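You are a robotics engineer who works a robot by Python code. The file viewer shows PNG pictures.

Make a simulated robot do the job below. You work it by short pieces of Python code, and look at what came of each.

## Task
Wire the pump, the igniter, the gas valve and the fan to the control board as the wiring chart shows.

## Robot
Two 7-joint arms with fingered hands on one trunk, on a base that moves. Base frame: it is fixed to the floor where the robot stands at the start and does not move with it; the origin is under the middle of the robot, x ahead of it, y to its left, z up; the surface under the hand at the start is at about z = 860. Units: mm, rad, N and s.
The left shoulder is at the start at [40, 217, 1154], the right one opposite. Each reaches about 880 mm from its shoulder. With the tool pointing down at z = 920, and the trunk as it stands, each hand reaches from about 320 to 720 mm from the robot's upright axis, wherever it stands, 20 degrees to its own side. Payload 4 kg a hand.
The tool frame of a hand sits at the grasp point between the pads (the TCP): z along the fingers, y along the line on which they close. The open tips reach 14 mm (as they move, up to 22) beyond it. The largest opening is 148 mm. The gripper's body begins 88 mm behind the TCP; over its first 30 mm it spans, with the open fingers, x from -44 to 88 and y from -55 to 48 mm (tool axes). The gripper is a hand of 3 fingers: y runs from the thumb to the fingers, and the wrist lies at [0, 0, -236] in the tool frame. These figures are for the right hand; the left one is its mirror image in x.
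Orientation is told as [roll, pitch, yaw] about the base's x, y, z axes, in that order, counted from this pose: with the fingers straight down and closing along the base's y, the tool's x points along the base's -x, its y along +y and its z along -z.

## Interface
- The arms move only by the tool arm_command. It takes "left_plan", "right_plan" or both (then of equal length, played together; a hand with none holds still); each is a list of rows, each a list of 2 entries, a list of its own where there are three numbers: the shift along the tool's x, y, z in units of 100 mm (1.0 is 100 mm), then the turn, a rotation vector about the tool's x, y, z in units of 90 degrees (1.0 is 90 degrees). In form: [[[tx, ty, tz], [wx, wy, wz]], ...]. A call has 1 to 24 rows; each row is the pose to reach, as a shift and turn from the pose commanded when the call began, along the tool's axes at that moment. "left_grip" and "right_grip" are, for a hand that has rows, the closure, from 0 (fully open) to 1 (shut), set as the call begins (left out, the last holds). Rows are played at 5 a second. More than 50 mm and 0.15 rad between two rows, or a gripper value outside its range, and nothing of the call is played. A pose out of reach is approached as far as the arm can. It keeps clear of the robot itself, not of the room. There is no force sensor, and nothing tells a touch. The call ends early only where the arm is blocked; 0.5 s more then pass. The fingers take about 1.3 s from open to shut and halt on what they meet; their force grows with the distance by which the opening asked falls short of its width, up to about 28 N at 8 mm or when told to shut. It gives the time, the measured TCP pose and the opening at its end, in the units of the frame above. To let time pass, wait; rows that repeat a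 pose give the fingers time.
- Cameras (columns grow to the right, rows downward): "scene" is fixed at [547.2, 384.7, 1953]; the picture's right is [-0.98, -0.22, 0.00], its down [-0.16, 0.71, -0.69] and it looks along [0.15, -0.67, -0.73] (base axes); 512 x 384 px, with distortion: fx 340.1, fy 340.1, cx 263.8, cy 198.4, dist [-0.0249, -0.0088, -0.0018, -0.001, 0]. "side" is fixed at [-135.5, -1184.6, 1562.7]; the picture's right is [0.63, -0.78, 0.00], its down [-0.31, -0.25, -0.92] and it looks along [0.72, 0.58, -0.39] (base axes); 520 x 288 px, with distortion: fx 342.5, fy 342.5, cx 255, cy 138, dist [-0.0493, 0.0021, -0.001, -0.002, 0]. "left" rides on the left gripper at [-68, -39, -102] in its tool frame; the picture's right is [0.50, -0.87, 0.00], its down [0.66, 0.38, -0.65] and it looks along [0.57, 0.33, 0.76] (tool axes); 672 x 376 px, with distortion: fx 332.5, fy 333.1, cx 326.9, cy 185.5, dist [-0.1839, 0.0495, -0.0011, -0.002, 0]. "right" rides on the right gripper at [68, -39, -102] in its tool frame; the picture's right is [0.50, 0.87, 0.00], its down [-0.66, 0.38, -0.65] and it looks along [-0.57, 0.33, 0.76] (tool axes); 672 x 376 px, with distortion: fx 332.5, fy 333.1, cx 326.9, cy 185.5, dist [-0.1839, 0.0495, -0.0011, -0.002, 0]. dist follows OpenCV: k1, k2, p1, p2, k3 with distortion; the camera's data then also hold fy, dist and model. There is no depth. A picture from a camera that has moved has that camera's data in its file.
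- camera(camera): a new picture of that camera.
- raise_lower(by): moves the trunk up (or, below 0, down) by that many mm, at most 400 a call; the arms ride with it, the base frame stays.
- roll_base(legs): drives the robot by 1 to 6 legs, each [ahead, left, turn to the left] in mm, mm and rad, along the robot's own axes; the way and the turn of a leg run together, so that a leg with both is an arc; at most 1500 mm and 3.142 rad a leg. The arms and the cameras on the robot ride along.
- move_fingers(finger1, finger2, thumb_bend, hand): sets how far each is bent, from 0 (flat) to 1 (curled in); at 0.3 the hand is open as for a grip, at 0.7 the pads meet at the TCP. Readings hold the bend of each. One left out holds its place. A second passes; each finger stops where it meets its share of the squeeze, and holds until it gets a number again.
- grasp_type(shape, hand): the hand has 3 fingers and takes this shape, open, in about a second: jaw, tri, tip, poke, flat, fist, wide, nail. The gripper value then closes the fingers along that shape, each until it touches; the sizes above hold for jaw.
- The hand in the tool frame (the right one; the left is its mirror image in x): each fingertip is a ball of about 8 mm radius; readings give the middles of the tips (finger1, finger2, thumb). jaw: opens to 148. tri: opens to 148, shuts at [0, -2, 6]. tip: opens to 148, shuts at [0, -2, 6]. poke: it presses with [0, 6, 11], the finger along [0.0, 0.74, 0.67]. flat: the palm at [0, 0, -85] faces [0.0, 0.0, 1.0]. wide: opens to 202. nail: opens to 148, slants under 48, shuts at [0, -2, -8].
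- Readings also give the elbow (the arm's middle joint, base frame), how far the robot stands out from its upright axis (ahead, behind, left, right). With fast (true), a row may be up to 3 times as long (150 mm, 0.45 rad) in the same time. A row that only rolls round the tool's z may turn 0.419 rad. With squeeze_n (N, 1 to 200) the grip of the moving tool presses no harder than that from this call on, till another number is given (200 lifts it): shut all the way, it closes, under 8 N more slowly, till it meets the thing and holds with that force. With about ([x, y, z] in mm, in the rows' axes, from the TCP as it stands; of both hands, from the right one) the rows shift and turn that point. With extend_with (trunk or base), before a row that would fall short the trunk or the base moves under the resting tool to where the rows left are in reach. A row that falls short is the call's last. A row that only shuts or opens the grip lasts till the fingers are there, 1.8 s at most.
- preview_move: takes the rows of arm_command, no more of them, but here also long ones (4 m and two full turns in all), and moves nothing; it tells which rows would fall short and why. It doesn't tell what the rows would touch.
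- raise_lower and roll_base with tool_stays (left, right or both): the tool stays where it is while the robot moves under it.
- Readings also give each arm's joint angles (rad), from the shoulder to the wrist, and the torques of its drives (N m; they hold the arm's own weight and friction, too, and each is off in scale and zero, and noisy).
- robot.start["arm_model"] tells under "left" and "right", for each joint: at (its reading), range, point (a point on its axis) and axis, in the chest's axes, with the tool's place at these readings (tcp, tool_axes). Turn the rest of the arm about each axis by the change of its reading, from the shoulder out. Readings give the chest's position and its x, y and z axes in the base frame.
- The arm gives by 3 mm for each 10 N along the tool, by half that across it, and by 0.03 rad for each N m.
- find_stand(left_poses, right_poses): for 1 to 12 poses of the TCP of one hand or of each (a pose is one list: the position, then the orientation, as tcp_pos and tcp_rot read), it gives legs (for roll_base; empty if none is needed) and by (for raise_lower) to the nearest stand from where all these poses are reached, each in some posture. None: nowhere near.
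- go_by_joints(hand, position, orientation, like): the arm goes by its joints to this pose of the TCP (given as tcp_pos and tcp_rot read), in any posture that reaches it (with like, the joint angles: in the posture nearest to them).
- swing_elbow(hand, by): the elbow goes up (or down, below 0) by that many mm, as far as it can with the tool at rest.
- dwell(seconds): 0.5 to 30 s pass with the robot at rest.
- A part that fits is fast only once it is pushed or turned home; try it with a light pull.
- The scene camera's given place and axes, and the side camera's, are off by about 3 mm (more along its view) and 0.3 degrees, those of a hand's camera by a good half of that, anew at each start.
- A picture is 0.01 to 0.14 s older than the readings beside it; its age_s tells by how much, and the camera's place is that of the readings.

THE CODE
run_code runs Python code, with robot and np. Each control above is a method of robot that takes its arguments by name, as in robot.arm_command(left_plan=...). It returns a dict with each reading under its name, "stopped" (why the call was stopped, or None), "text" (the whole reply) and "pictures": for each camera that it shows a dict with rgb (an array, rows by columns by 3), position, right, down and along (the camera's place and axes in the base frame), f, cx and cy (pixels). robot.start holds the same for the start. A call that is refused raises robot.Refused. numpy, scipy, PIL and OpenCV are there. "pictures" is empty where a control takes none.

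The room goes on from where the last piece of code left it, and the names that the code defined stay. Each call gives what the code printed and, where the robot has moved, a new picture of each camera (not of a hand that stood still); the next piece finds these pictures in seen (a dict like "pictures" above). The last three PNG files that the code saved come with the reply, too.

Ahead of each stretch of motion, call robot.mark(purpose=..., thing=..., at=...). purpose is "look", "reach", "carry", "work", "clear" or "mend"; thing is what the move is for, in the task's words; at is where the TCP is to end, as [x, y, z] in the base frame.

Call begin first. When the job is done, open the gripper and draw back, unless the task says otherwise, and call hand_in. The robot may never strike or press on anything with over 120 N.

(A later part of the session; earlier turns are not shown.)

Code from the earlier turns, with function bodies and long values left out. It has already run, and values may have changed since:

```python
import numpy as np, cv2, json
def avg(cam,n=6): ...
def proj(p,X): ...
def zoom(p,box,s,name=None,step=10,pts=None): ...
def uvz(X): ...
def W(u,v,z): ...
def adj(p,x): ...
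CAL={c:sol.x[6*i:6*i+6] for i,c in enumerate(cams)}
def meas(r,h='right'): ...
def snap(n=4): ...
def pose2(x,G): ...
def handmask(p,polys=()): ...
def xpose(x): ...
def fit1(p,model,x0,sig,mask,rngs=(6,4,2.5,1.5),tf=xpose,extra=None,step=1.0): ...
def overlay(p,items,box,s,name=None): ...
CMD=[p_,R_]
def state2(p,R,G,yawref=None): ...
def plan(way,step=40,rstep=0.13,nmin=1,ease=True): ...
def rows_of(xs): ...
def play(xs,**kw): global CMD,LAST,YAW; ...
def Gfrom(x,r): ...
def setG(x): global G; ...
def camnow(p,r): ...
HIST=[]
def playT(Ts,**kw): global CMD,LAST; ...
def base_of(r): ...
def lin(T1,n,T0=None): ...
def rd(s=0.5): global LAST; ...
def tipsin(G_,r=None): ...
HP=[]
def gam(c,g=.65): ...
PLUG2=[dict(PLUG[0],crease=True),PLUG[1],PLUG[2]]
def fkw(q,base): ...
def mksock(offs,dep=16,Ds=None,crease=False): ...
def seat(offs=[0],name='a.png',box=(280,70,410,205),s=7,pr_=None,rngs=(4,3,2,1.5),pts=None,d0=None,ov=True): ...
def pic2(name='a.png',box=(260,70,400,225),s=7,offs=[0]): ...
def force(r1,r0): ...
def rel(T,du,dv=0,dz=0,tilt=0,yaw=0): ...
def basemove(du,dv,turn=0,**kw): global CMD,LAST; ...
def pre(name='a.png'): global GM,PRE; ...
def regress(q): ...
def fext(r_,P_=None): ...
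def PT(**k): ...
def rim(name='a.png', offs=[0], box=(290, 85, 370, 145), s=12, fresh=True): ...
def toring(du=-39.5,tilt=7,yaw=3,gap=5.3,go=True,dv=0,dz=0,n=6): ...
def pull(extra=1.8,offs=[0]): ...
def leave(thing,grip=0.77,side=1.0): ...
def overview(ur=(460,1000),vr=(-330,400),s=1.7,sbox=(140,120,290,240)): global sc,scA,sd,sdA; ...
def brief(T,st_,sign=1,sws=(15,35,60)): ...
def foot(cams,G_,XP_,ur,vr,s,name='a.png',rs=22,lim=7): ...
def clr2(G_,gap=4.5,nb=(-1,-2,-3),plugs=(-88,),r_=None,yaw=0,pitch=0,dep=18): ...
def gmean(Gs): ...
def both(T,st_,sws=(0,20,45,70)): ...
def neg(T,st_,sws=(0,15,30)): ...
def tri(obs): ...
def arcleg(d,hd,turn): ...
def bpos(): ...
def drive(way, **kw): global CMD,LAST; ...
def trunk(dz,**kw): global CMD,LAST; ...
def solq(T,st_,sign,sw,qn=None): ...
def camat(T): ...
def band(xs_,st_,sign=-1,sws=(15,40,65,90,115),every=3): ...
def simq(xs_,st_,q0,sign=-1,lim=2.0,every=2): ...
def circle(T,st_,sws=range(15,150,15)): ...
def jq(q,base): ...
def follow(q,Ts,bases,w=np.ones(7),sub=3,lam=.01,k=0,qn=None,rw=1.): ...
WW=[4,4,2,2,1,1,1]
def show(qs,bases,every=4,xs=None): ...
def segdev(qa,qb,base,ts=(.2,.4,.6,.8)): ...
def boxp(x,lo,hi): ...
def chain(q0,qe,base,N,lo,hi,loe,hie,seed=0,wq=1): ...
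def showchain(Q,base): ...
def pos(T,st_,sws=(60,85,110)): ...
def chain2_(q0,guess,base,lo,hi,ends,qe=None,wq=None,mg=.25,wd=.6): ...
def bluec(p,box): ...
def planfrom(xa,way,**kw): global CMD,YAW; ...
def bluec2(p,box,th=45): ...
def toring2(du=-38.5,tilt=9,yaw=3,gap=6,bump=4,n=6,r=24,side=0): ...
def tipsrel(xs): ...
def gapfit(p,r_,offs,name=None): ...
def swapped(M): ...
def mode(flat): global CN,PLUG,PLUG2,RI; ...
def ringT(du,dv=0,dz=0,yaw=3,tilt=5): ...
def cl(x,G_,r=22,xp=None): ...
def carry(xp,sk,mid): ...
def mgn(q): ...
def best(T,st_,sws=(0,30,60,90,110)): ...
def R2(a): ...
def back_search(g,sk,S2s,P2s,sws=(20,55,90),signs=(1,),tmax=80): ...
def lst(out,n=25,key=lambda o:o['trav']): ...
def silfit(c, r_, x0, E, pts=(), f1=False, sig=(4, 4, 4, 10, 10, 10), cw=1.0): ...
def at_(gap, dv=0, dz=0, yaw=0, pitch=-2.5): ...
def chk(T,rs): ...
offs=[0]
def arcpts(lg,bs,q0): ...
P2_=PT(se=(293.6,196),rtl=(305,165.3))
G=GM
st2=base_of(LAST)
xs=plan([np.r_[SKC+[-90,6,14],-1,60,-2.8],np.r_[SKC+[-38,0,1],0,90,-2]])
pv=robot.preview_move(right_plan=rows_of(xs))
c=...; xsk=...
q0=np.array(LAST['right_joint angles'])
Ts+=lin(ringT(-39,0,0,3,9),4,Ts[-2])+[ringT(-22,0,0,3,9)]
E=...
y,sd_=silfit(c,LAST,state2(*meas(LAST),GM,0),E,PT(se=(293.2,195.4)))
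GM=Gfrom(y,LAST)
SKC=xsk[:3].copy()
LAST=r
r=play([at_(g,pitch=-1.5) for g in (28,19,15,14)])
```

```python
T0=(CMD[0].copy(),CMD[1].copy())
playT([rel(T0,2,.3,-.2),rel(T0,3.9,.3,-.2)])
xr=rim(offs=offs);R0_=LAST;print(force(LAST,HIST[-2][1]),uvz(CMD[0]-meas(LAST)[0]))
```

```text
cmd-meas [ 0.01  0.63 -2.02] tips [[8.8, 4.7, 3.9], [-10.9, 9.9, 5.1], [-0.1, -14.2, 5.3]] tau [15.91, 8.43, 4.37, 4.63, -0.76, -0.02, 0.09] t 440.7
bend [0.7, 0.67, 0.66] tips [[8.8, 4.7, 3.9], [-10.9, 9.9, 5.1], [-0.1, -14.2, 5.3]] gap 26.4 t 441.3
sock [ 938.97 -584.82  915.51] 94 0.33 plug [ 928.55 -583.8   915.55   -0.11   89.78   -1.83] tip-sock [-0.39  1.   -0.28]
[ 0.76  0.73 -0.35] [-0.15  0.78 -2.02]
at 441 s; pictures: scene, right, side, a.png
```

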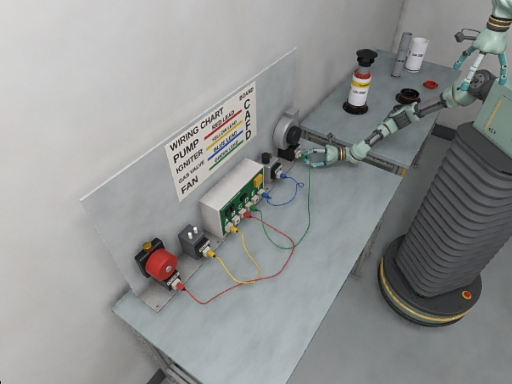

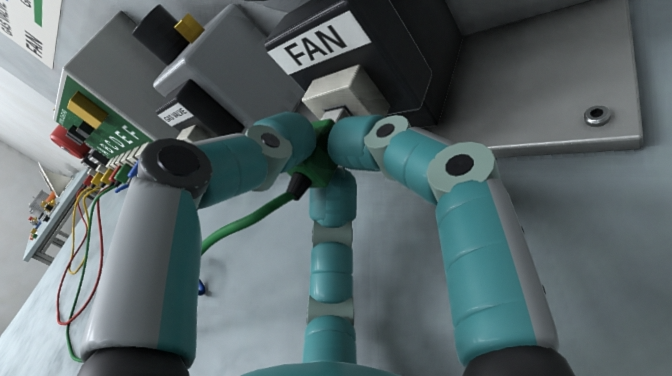

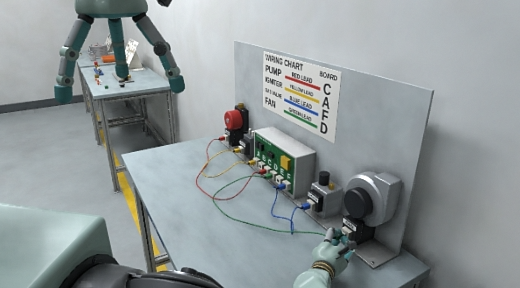

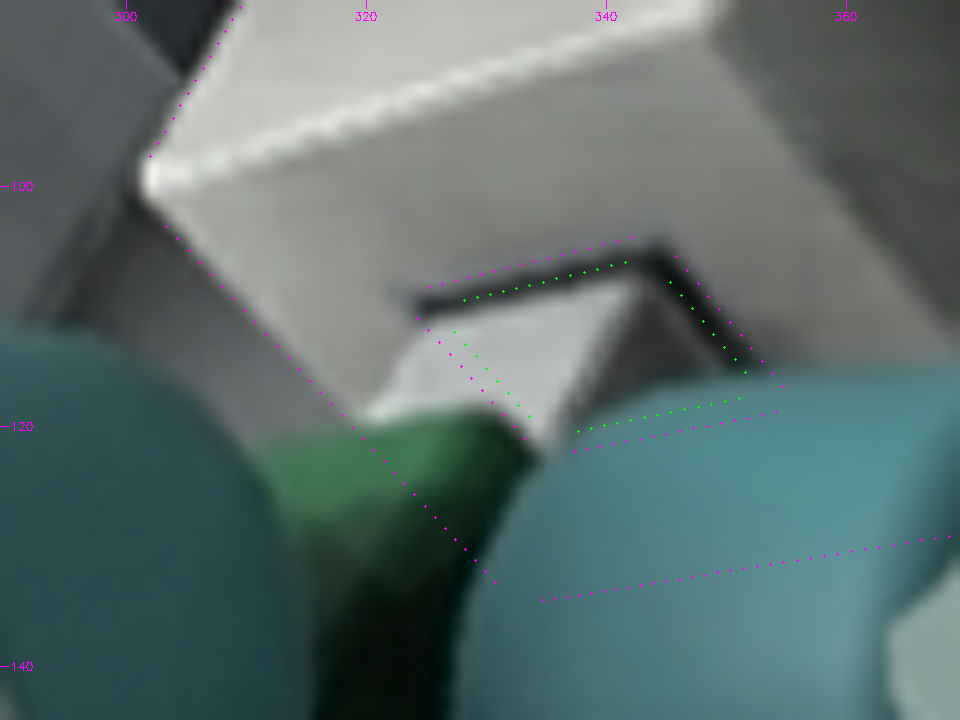

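```python
T0=(CMD[0].copy(),CMD[1].copy())
playT([rel(T0,0,-.9,.2),rel(T0,1.2,-1.0,.2),rel(T0,2.8,-1.1,.2),rel(T0,4.5,-1.2,.2),rel(T0,6.0,-1.3,.2)]);print('F',force(LAST,R0_))
rd();o=seat(offs=offs,d0=6.5);print(force(LAST,R0_))
```

```text
cmd-meas [ 3.08 -0.31 -0.32] tips [[8.8, 4.7, 3.9], [-11.9, 10.2, 5.4], [-0.1, -14.2, 5.3]] tau [16.14, 10.09, 4.7, 2.61, -0.49, 0.27, 0.07] t 442.7
F [ 7.18  2.48 -2.34]
bend [0.7, 0.67, 0.66] tips [[8.8, 4.7, 3.9], [-11.9, 10.2, 5.4], [-0.1, -14.2, 5.3]] gap 27.1 t 443.2
sock [ 938.2  -583.83  914.29] 64 0.21 
 gap,dv,dz,yaw,roll,pitch [ 6.89 -0.01 -0.02  0.17 90.02  0.17] 19 0.1 sd [1.01 0.27 0.24 2.22 1.44 3.61]
 tips [-12.1   0.4  17.3] [-20.7 -12.9   2.8] [-18.3  14.1   2.8]
[ 6.51  1.69 -2.22]
at 443 s; pictures: scene, side, a.png
```

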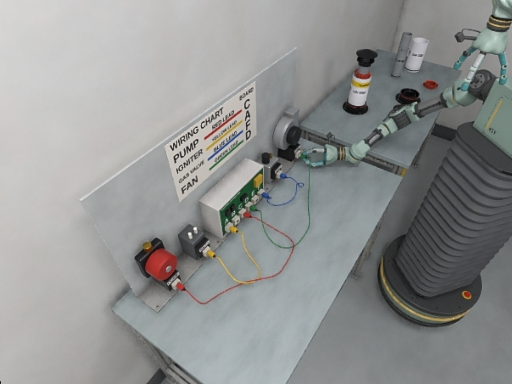

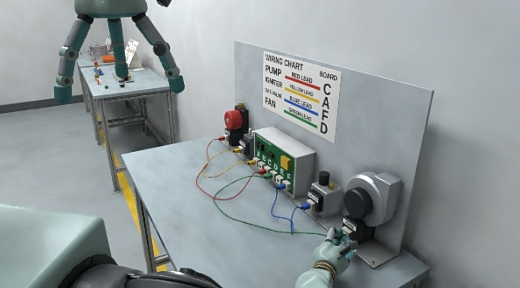

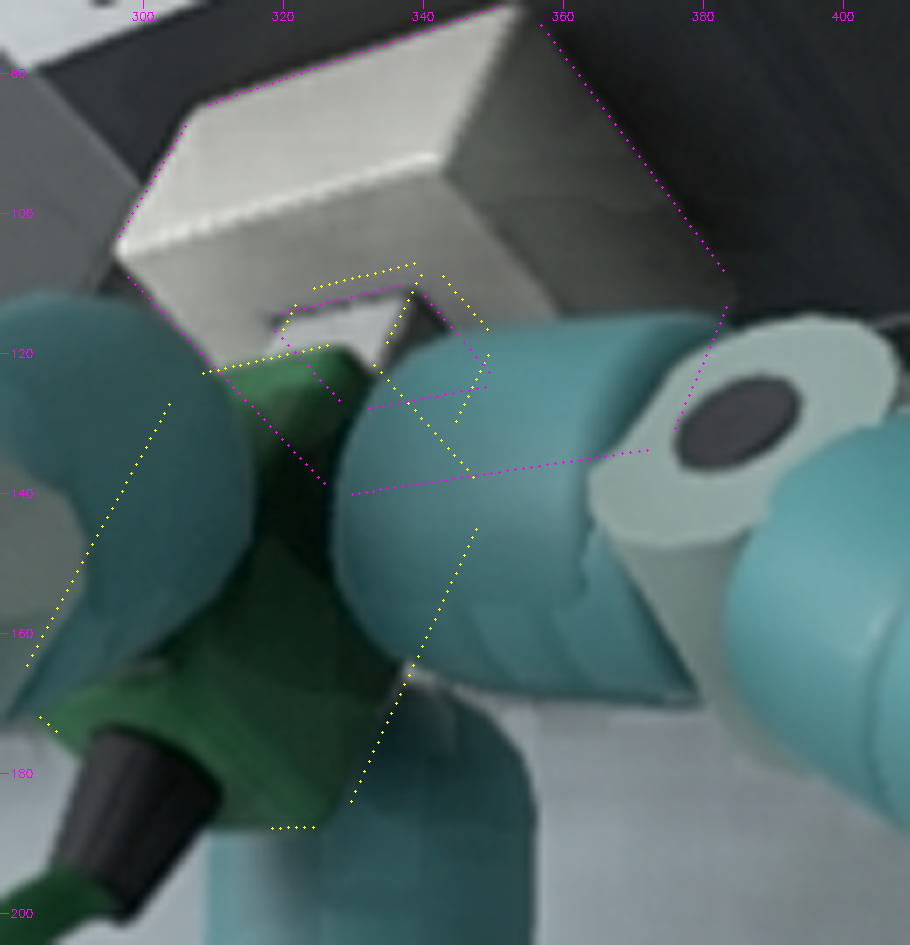

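```python
T0=(CMD[0].copy(),CMD[1].copy())
playT([rel(T0,1.4,-.3,0),rel(T0,2.6,-.6,0)]);print('F',force(LAST,R0_))
rd();o=seat(offs=offs,d0=6);print(force(LAST,R0_))
SKC=np.array([938.6,-584.4,914.8]);T0,L,Tr=toring2(du=-38.5,gap=6,bump=2)
```

```text
cmd-meas [ 2.76  0.52 -1.02] tips [[8.8, 4.7, 3.9], [-11.9, 10.2, 5.4], [-0.1, -14.2, 5.3]] tau [16.42, 10.9, 5.07, 2.23, -0.33, 0.4, 0.1] t 443.9
F [ 9.33  2.96 -2.99]
bend [0.7, 0.67, 0.66] tips [[8.8, 4.7, 3.9], [-11.9, 10.2, 5.4], [-0.1, -14.2, 5.3]] gap 27.1 t 444.4
sock [ 939.3  -585.46  915.38] 63 0.25 
 gap,dv,dz,yaw,roll,pitch [ 5.86  0.    0.    0.06 89.98 -0.07] 15 0.09 sd [1.05 0.3  0.3  2.56 1.77 3.78]
 tips [-11.3  -0.2  17. ] [-19.9 -13.5   2.5] [-17.7  13.5   2.6]
[ 9.96  3.3  -3.27]
  plug 2.3 f22 housing 7.7 f12 table 7.0 wrist [ 715. -723.  932.]
  plug 2.7 f22 housing 10.3 f12 table 8.5 wrist [ 702. -703.  943.]
  plug 3.5 f22 housing 13.5 f12 table 9.0 wrist [ 691. -683.  949.]
  plug 4.6 f22 housing 17.2 f12 table 8.9 wrist [ 682. -662.  952.]
  plug 5.7 th2 housing 21.3 f12 table 8.5 wrist [ 673. -641.  953.]
  plug 5.7 th2 housing 25.7 f12 table 7.7 wrist [ 667. -619.  953.]
  plug 6.3 th2 housing 28.7 th2 table 6.8 wrist [ 661. -597.  953.]
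[ 0.66  0.38 -0.84  1.03  1.98  1.45  0.8 ]
at 444 s; pictures: scene, side, a.png
```

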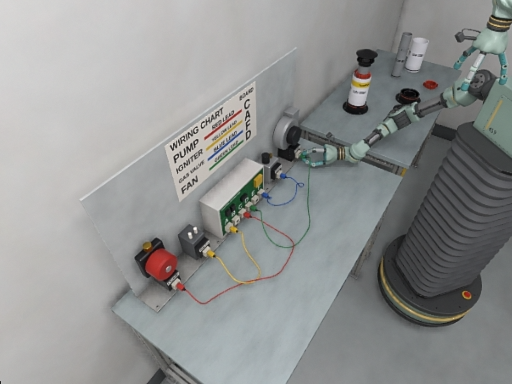

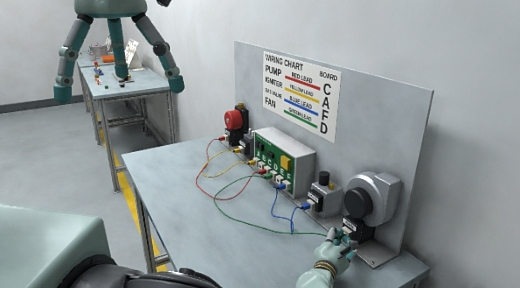

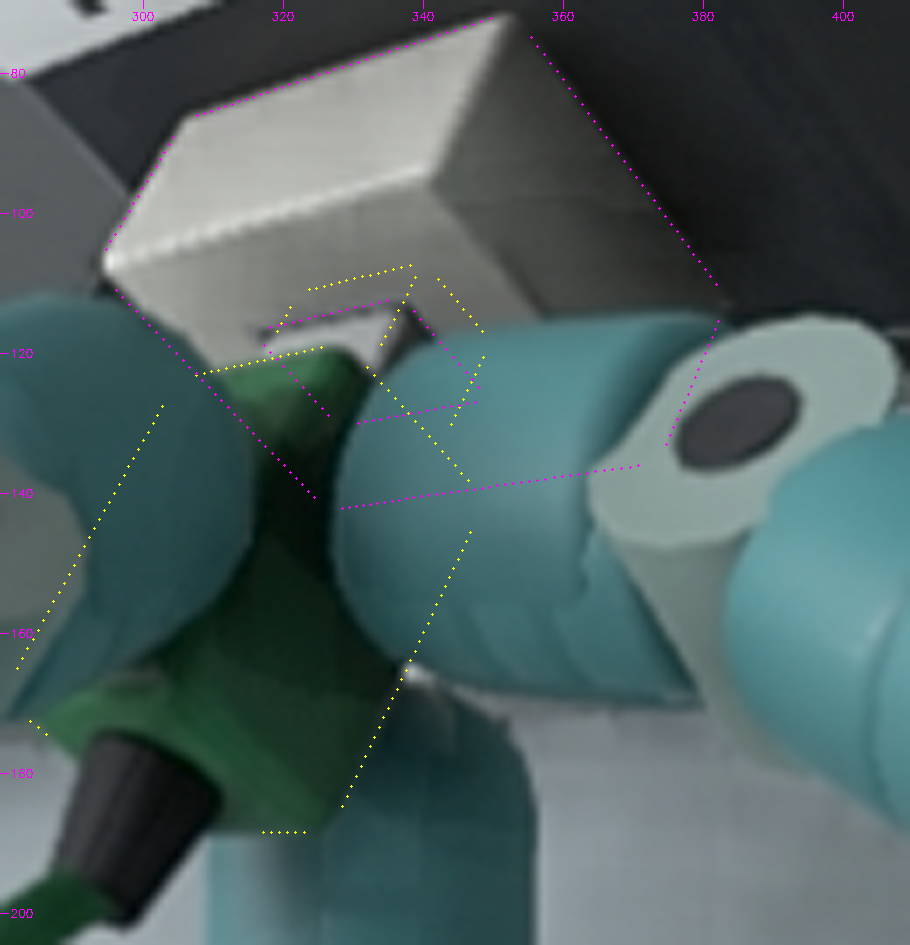

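```python
robot.mark(purpose='work',thing='press green plug home in the fan socket',at=ringT(-25,0,0,3,9)[0].round(1).tolist())
of=[(0,.4,-1.6),(0,.4,-1.6)]+[(0,.4*(1-k),-1.6+.9*k) for k in np.linspace(0,1,len(L))]
Ts=[(p+W(*o_),R) for (p,R),o_ in zip([T0,T0]+L,of)]
playT(Ts,right_grip=0.79)
rd();R0_=LAST;c,xs=pic2(offs=offs);tipsrel(xs);print(LAST['right_joint angles'],uvz(CMD[0]-meas(LAST)[0]))
```

```text
cmd-meas [ 0.23  0.02 -0.26] tips [[20.8, 11.6, 6.1], [-20.3, 12.3, 6.6], [0.2, -23.2, 4.2]] tau [18.6, 3.27, 3.38, 5.41, -1.14, -0.18, 0.01] t 446.6
bend [0.62, 0.62, 0.61] tips [[20.8, 11.6, 6.1], [-20.3, 12.3, 6.6], [0.2, -23.2, 4.2]] gap 41.1 t 447.1
sock [ 938.52 -585.24  915.15] 81 0.15
[array([-37.3, -22.4,  -0.2]), array([-42. ,  12.6, -21.2]), array([-38. ,  12.9,  19.6])] centre [-38.7   1.3  -0.6]
[0.644, 0.379, -0.799, 1.065, 1.958, 1.45, 0.768] [ 0.32 -0.48 -0.46]
at 447 s; pictures: scene, right, side, a.png
```

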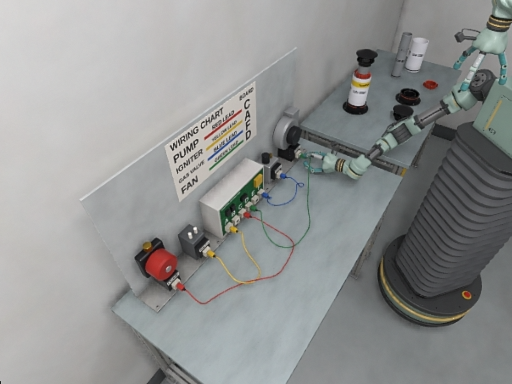

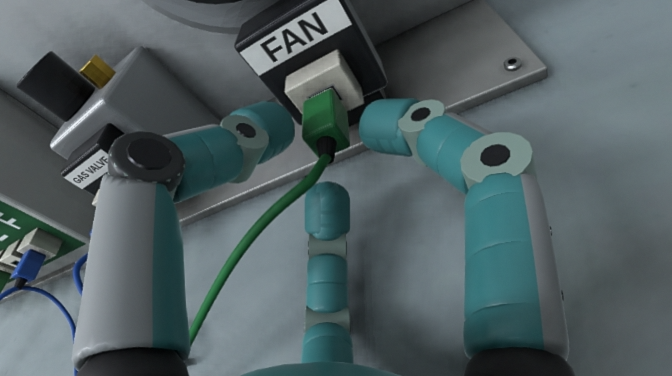

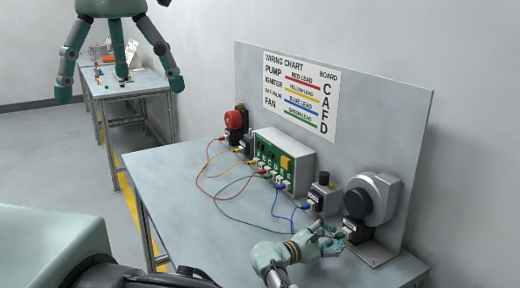

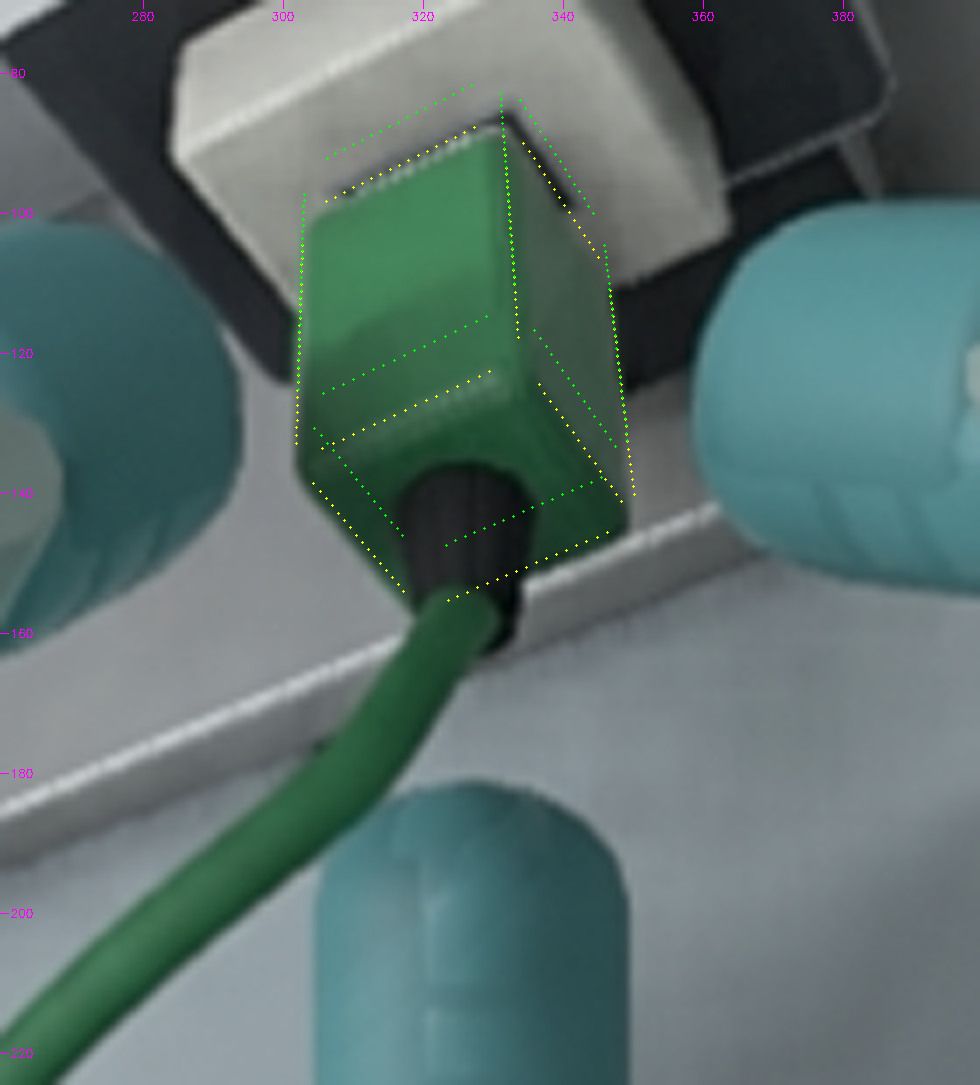

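```python
T0=rel((CMD[0].copy(),CMD[1].copy()),-0.3,-1.1,0.5)
playT([T0,rel(T0,.8),rel(T0,2.2)],right_grip=0.953,squeeze_n=28)
rd();c,xs=pic2(offs=offs);tipsrel(xs);print(force(LAST,R0_))
```

```text
cmd-meas [ 1.77 -0.15 -1.16] tips [[9.1, 5.2, 3.7], [-9.3, 5.1, 4.3], [0.1, -10.3, 4.0]] tau [18.72, 5.24, 3.62, 4.35, -0.92, -0.22, 0.01] t 448.3
bend [0.7, 0.7, 0.67] tips [[9.1, 5.2, 3.7], [-9.3, 5.1, 4.3], [0.4, -9.5, 4.1]] gap 17.5 t 448.8
sock [ 939.01 -585.24  915.1 ] 81 0.13
[array([-40.6, -10.8,   1.4]), array([-42.3,   5.1,  -7.7]), array([-39.8,   4.1,   9.6])] centre [-38.9  -0.3   1. ]
[ 6.17  0.8  -1.88]
at 449 s; pictures: scene, right, side, a.png
```

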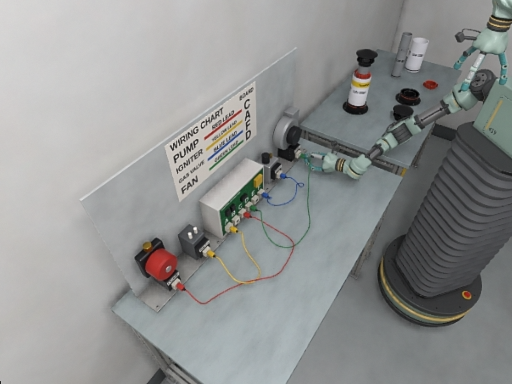

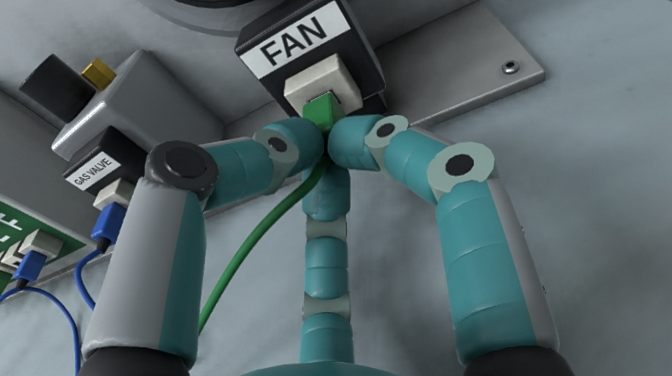

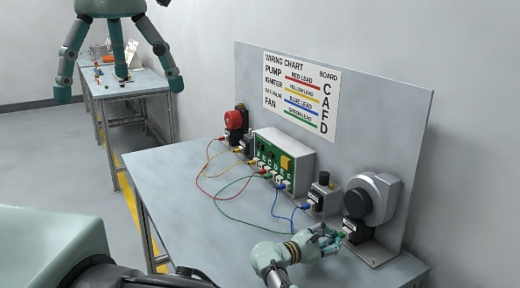

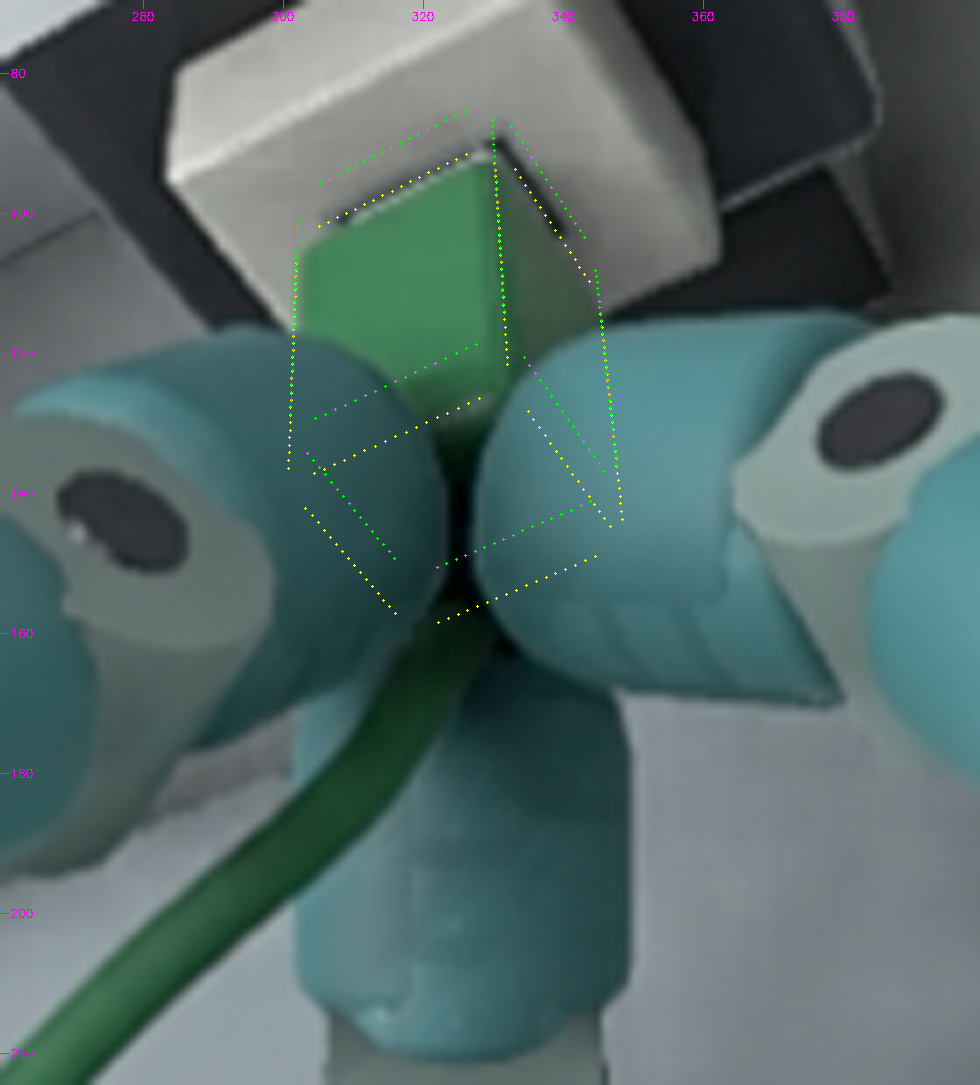

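```python
T0=(CMD[0].copy(),CMD[1].copy())
playT([rel(T0,2,-.2,-.2),rel(T0,4.3,-.5,-.4),rel(T0,6.6,-.8,-.5),rel(T0,8.5,-1.0,-.5)]);print('F',force(LAST,R0_))
rd();c,xs=pic2(offs=offs);tipsrel(xs);print(force(LAST,R0_),LAST['right_joint angles'])
```

```text
cmd-meas [ 5.88 -2.   -1.86] tips [[9.1, 5.2, 3.7], [-8.0, 5.6, 4.1], [0.4, -9.5, 4.1]] tau [19.28, 7.75, 4.01, 3.68, -0.46, -0.36, 0.03] t 450.1
F [11.19  1.75 -3.76]
bend [0.7, 0.7, 0.67] tips [[9.1, 5.2, 3.7], [-7.7, 3.6, 4.4], [0.4, -9.5, 4.1]] gap 15.4 t 450.6
sock [ 937.9  -584.43  914.63] 73 0.13
[array([-34.8, -10.7,   1.8]), array([-36. ,   4.6,  -5.2]), array([-34. ,   4.2,  10.1])] centre [-33.1  -0.1   1.5]
[11.01  1.45 -3.43] [0.654, 0.379, -0.794, 1.035, 1.965, 1.422, 0.789]
at 451 s; pictures: scene, right, side, a.png
```

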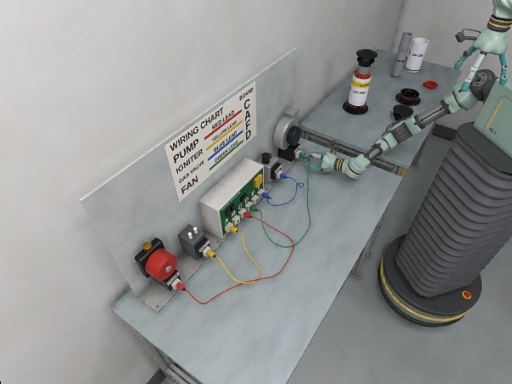

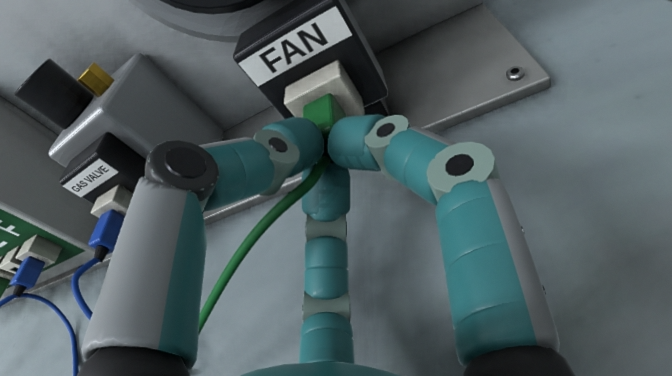

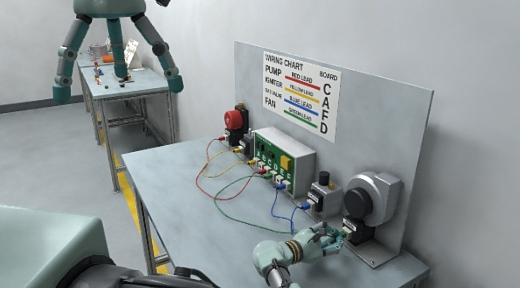

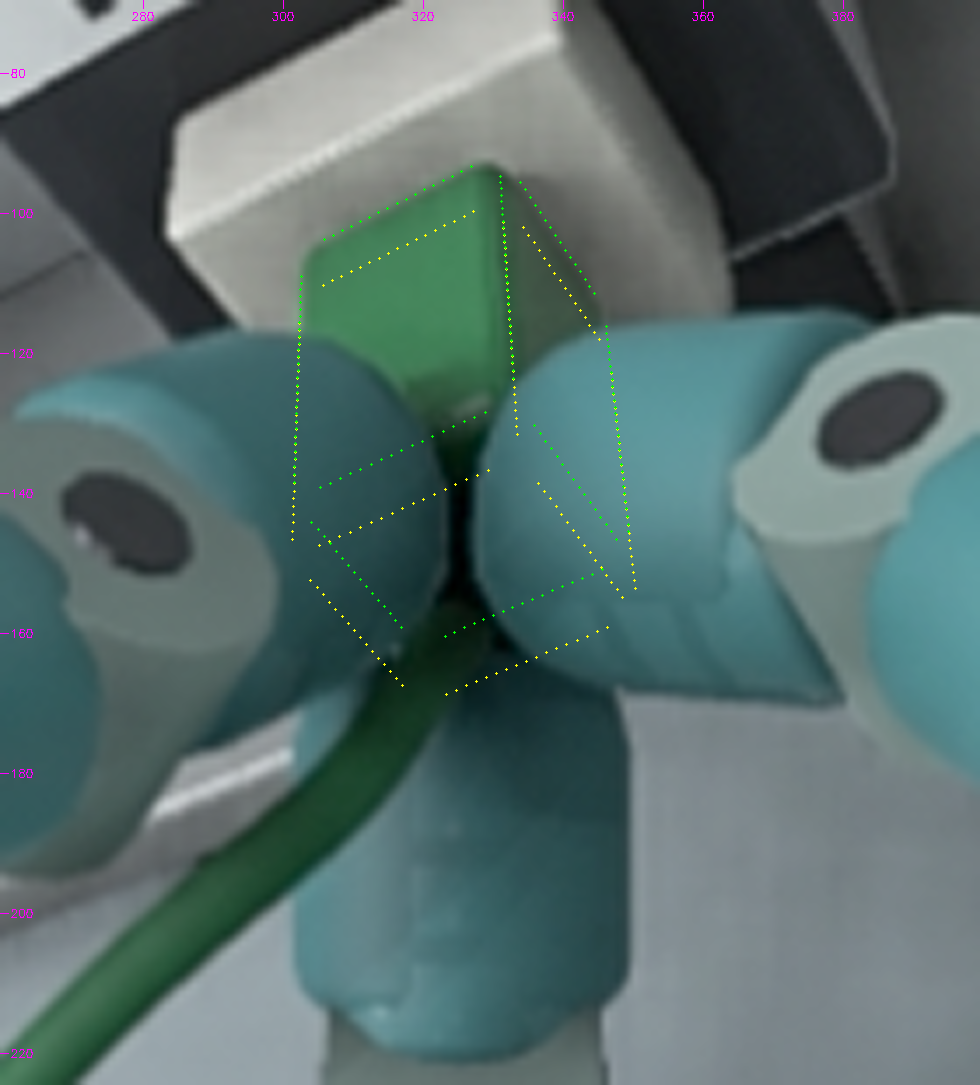

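```python
T0=(CMD[0].copy(),CMD[1].copy())
playT([rel(T0,2.2,-.4,-.3),rel(T0,4.2,-.7,-.5)]);print('F',force(LAST,R0_))
rd();c,xs=pic2(offs=offs,box=(280,65,380,150),s=11);tipsrel(xs);print(force(LAST,R0_))
```

```text
cmd-meas [ 9.67 -2.76 -2.46] tips [[9.1, 5.2, 3.7], [-9.1, 5.2, 3.8], [0.4, -9.5, 4.1]] tau [22.36, 10.19, 4.96, 1.97, -0.81, -0.55, 0.07] t 451.3
F [19.78  2.9  -3.98]
bend [0.7, 0.7, 0.67] tips [[9.1, 5.2, 3.7], [-9.1, 5.2, 3.8], [0.4, -9.5, 4.1]] gap 17.5 t 451.8
sock [ 937.93 -584.46  914.52] 74 0.13
[array([-34.5, -10.5,   1.9]), array([-36.7,   5.1,  -7.2]), array([-33.6,   4.4,  10.1])] centre [-32.8   0.1   1.5]
[19.    2.38 -3.51]
at 452 s; pictures: scene, side, a.png
```

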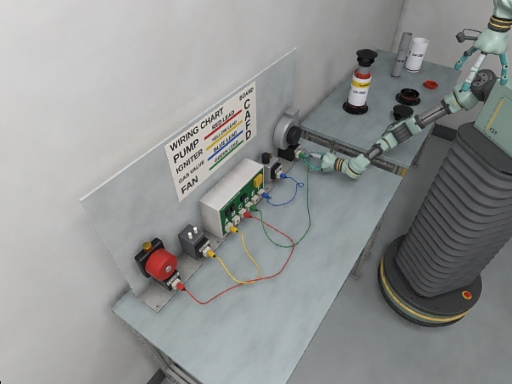

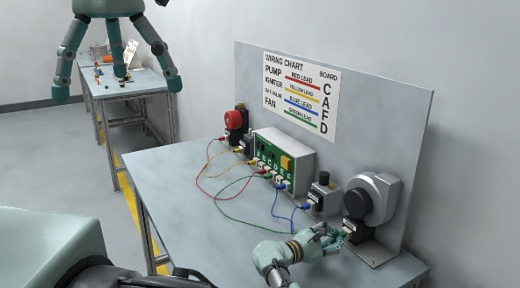

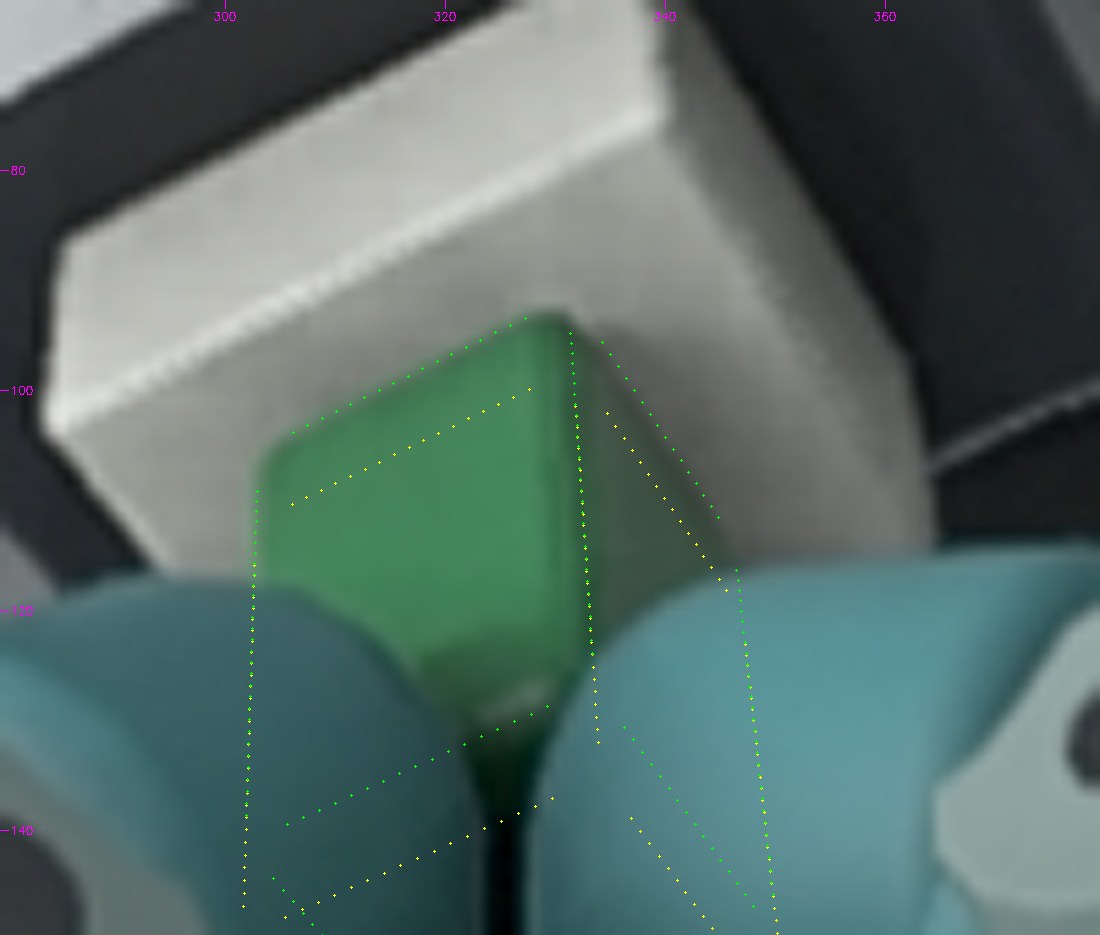

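```python
robot.mark(purpose='work',thing='green plug in the fan socket: light pull check',at=meas(LAST)[0].round(1).tolist())
T0=(CMD[0].copy(),CMD[1].copy());d=uvz(meas(LAST)[0]-CMD[0])
playT([rel(T0,*(d*.55)),rel(T0,*(d+[-3.0,-.3,-1.0]))]);print('F',force(LAST,R0_))
c,xs=pic2(offs=offs,box=(280,65,380,150),s=11);tipsrel(xs)
```

```text
cmd-meas [-2.81  0.31 -1.1 ] tips [[8.7, 4.4, 4.8], [-9.5, 3.1, 3.7], [0.0, -10.8, 5.3]] tau [16.53, 2.72, 2.87, 6.89, -0.74, -0.18, 0.01] t 452.8
F [-3.73 -0.31 -0.04]
sock [ 938.5  -584.64  914.84] 72 0.09
[array([-34.2, -10.2,   2. ]), array([-37.3,   6.1,  -5.8]), array([-33.1,   5.1,  10.6])] centre [-33.6  -0.4   1.2]
at 453 s; pictures: scene, left, side, a.png
```

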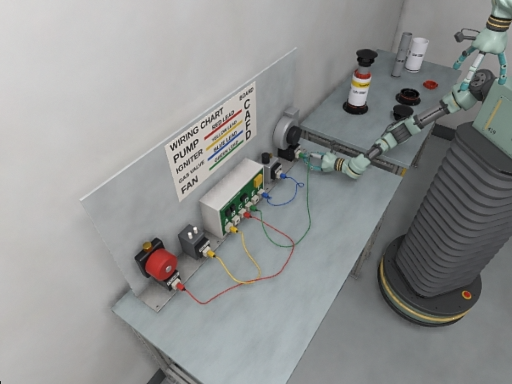

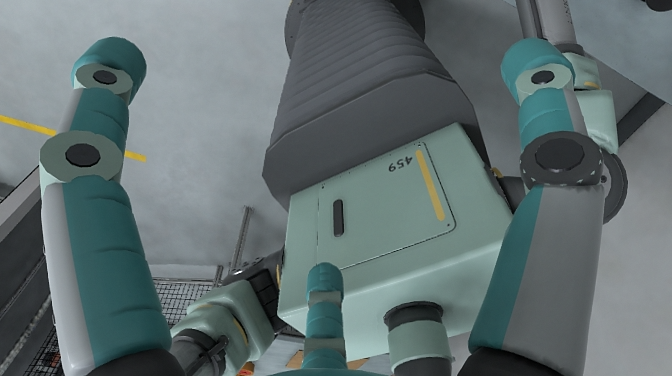

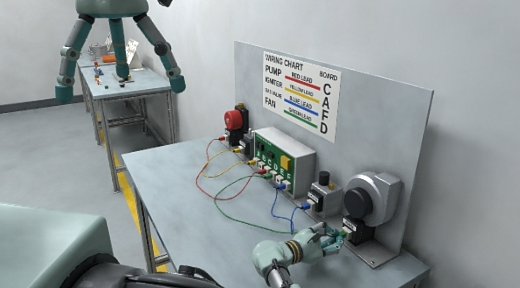

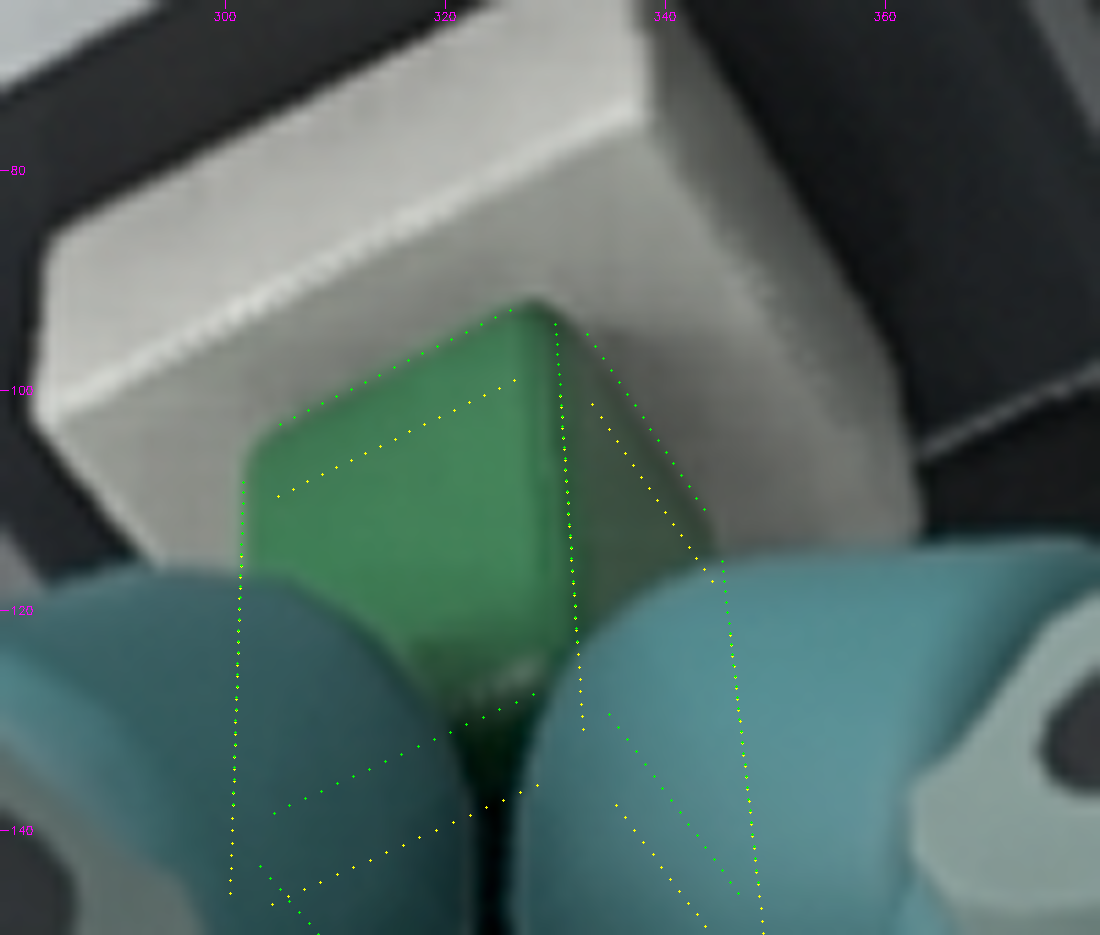

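```python
T0=(meas(LAST)[0]+W(0,0,-1),CMD[1].copy())
Ta=[rel(T0,0,-.3,0),rel(T0,-6,-7,1),rel(T0,-16,-22,4),rel(T0,-27,-40,11,1),rel(T0,-38,-54,28,2),rel(T0,-50,-64,54,4)]
Tb=[rel(T0,-68,-68,80,5,3),rel(T0,-92,-70,100,5,8),rel(T0,-118,-70,113,4,13),rel(T0,-142,-68,121,3,18),rel(T0,-158,-66,125,2,21),rel(T0,-165,-65,127,2,22)]
st2=base_of(LAST);qs=follow(np.array(LAST['right_joint angles']),Ta+Tb,st2,WW)
for q in qs[2::3]: x,R,el,wr=fkw(q,st2);print(uvz(x).round(),q.round(1),uvz(el).round(),uvz(wr).round())
cc=camat(Tb[-1]);print([proj(cc,W(926,v,915))[0].round().tolist() for v in (245,85,-50,-138,-182,-270,-415,-585)])
```

```text
[ 883. -607.  920.] [ 0.6  0.4 -0.8  1.2  2.   1.5  0.7] [ 570. -879. 1021.] [ 651. -620.  957.]
[ 849. -649.  970.] [ 0.5  0.6 -0.7  1.6  2.   1.8  0.4] [ 583. -938. 1024.] [ 620. -662. 1023.]
[ 781. -657. 1029.] [ 0.4  0.7 -0.7  2.1  2.   1.9  0.2] [ 591. -994. 1034.] [ 561. -720. 1082.]
[ 735. -653. 1043.] [ 0.3  0.8 -0.8  2.2  2.   1.8  0.2] [  588. -1018.  1036.] [ 525. -751. 1088.]
[[95.0, 154.0], [117.0, 148.0], [143.0, 141.0], [163.0, 136.0], [175.0, 133.0], [204.0, 126.0], [268.0, 111.0], [385.0, 87.0]]
at 453 s; pictures: none, as the robot has not moved
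```

```python
robot.mark(purpose='clear',thing='green plug in the fan socket',at=Tb[-1][0].round(1).tolist())
playT(Ta+Tb[:1],right_grip=0.77)
playT(Tb[1:],right_grip=0.0)
sc=avg('scene',8);scA=adj(sc,CAL['scene']);sd=avg('side',8);sdA=adj(sd,CAL['side'])
zoom(sc,(130,70,330,320),5,'a.png');zoom(sd,(205,45,405,265),5,'b.png')
p,_=snap(4);c=camnow(p,LAST);zoom(gam(c,.8),(60,10,440,230),3.5 if False else 3,'c.png')
```

```text
cmd-meas [ 0.32 -0.22 -1.79] tips [[21.8, 12.7, 6.0], [-21.4, 12.9, 5.9], [-0.2, -24.8, 5.6]] tau [14.21, 6.05, 4.06, 5.44, -1.12, -0.39, 0.02] t 455.0
cmd-meas [ 1.54 -0.08 -0.4 ] tips [[71.0, 40.9, 5.2], [-71.2, 40.8, 6.6], [0.2, -82.1, 6.4]] tau [10.13, 7.29, 4.02, 5.97, -1.02, -0.48, 0.1] t 456.7
at 457 s; pictures: scene, right, side, a.png, b.png, c.png
```

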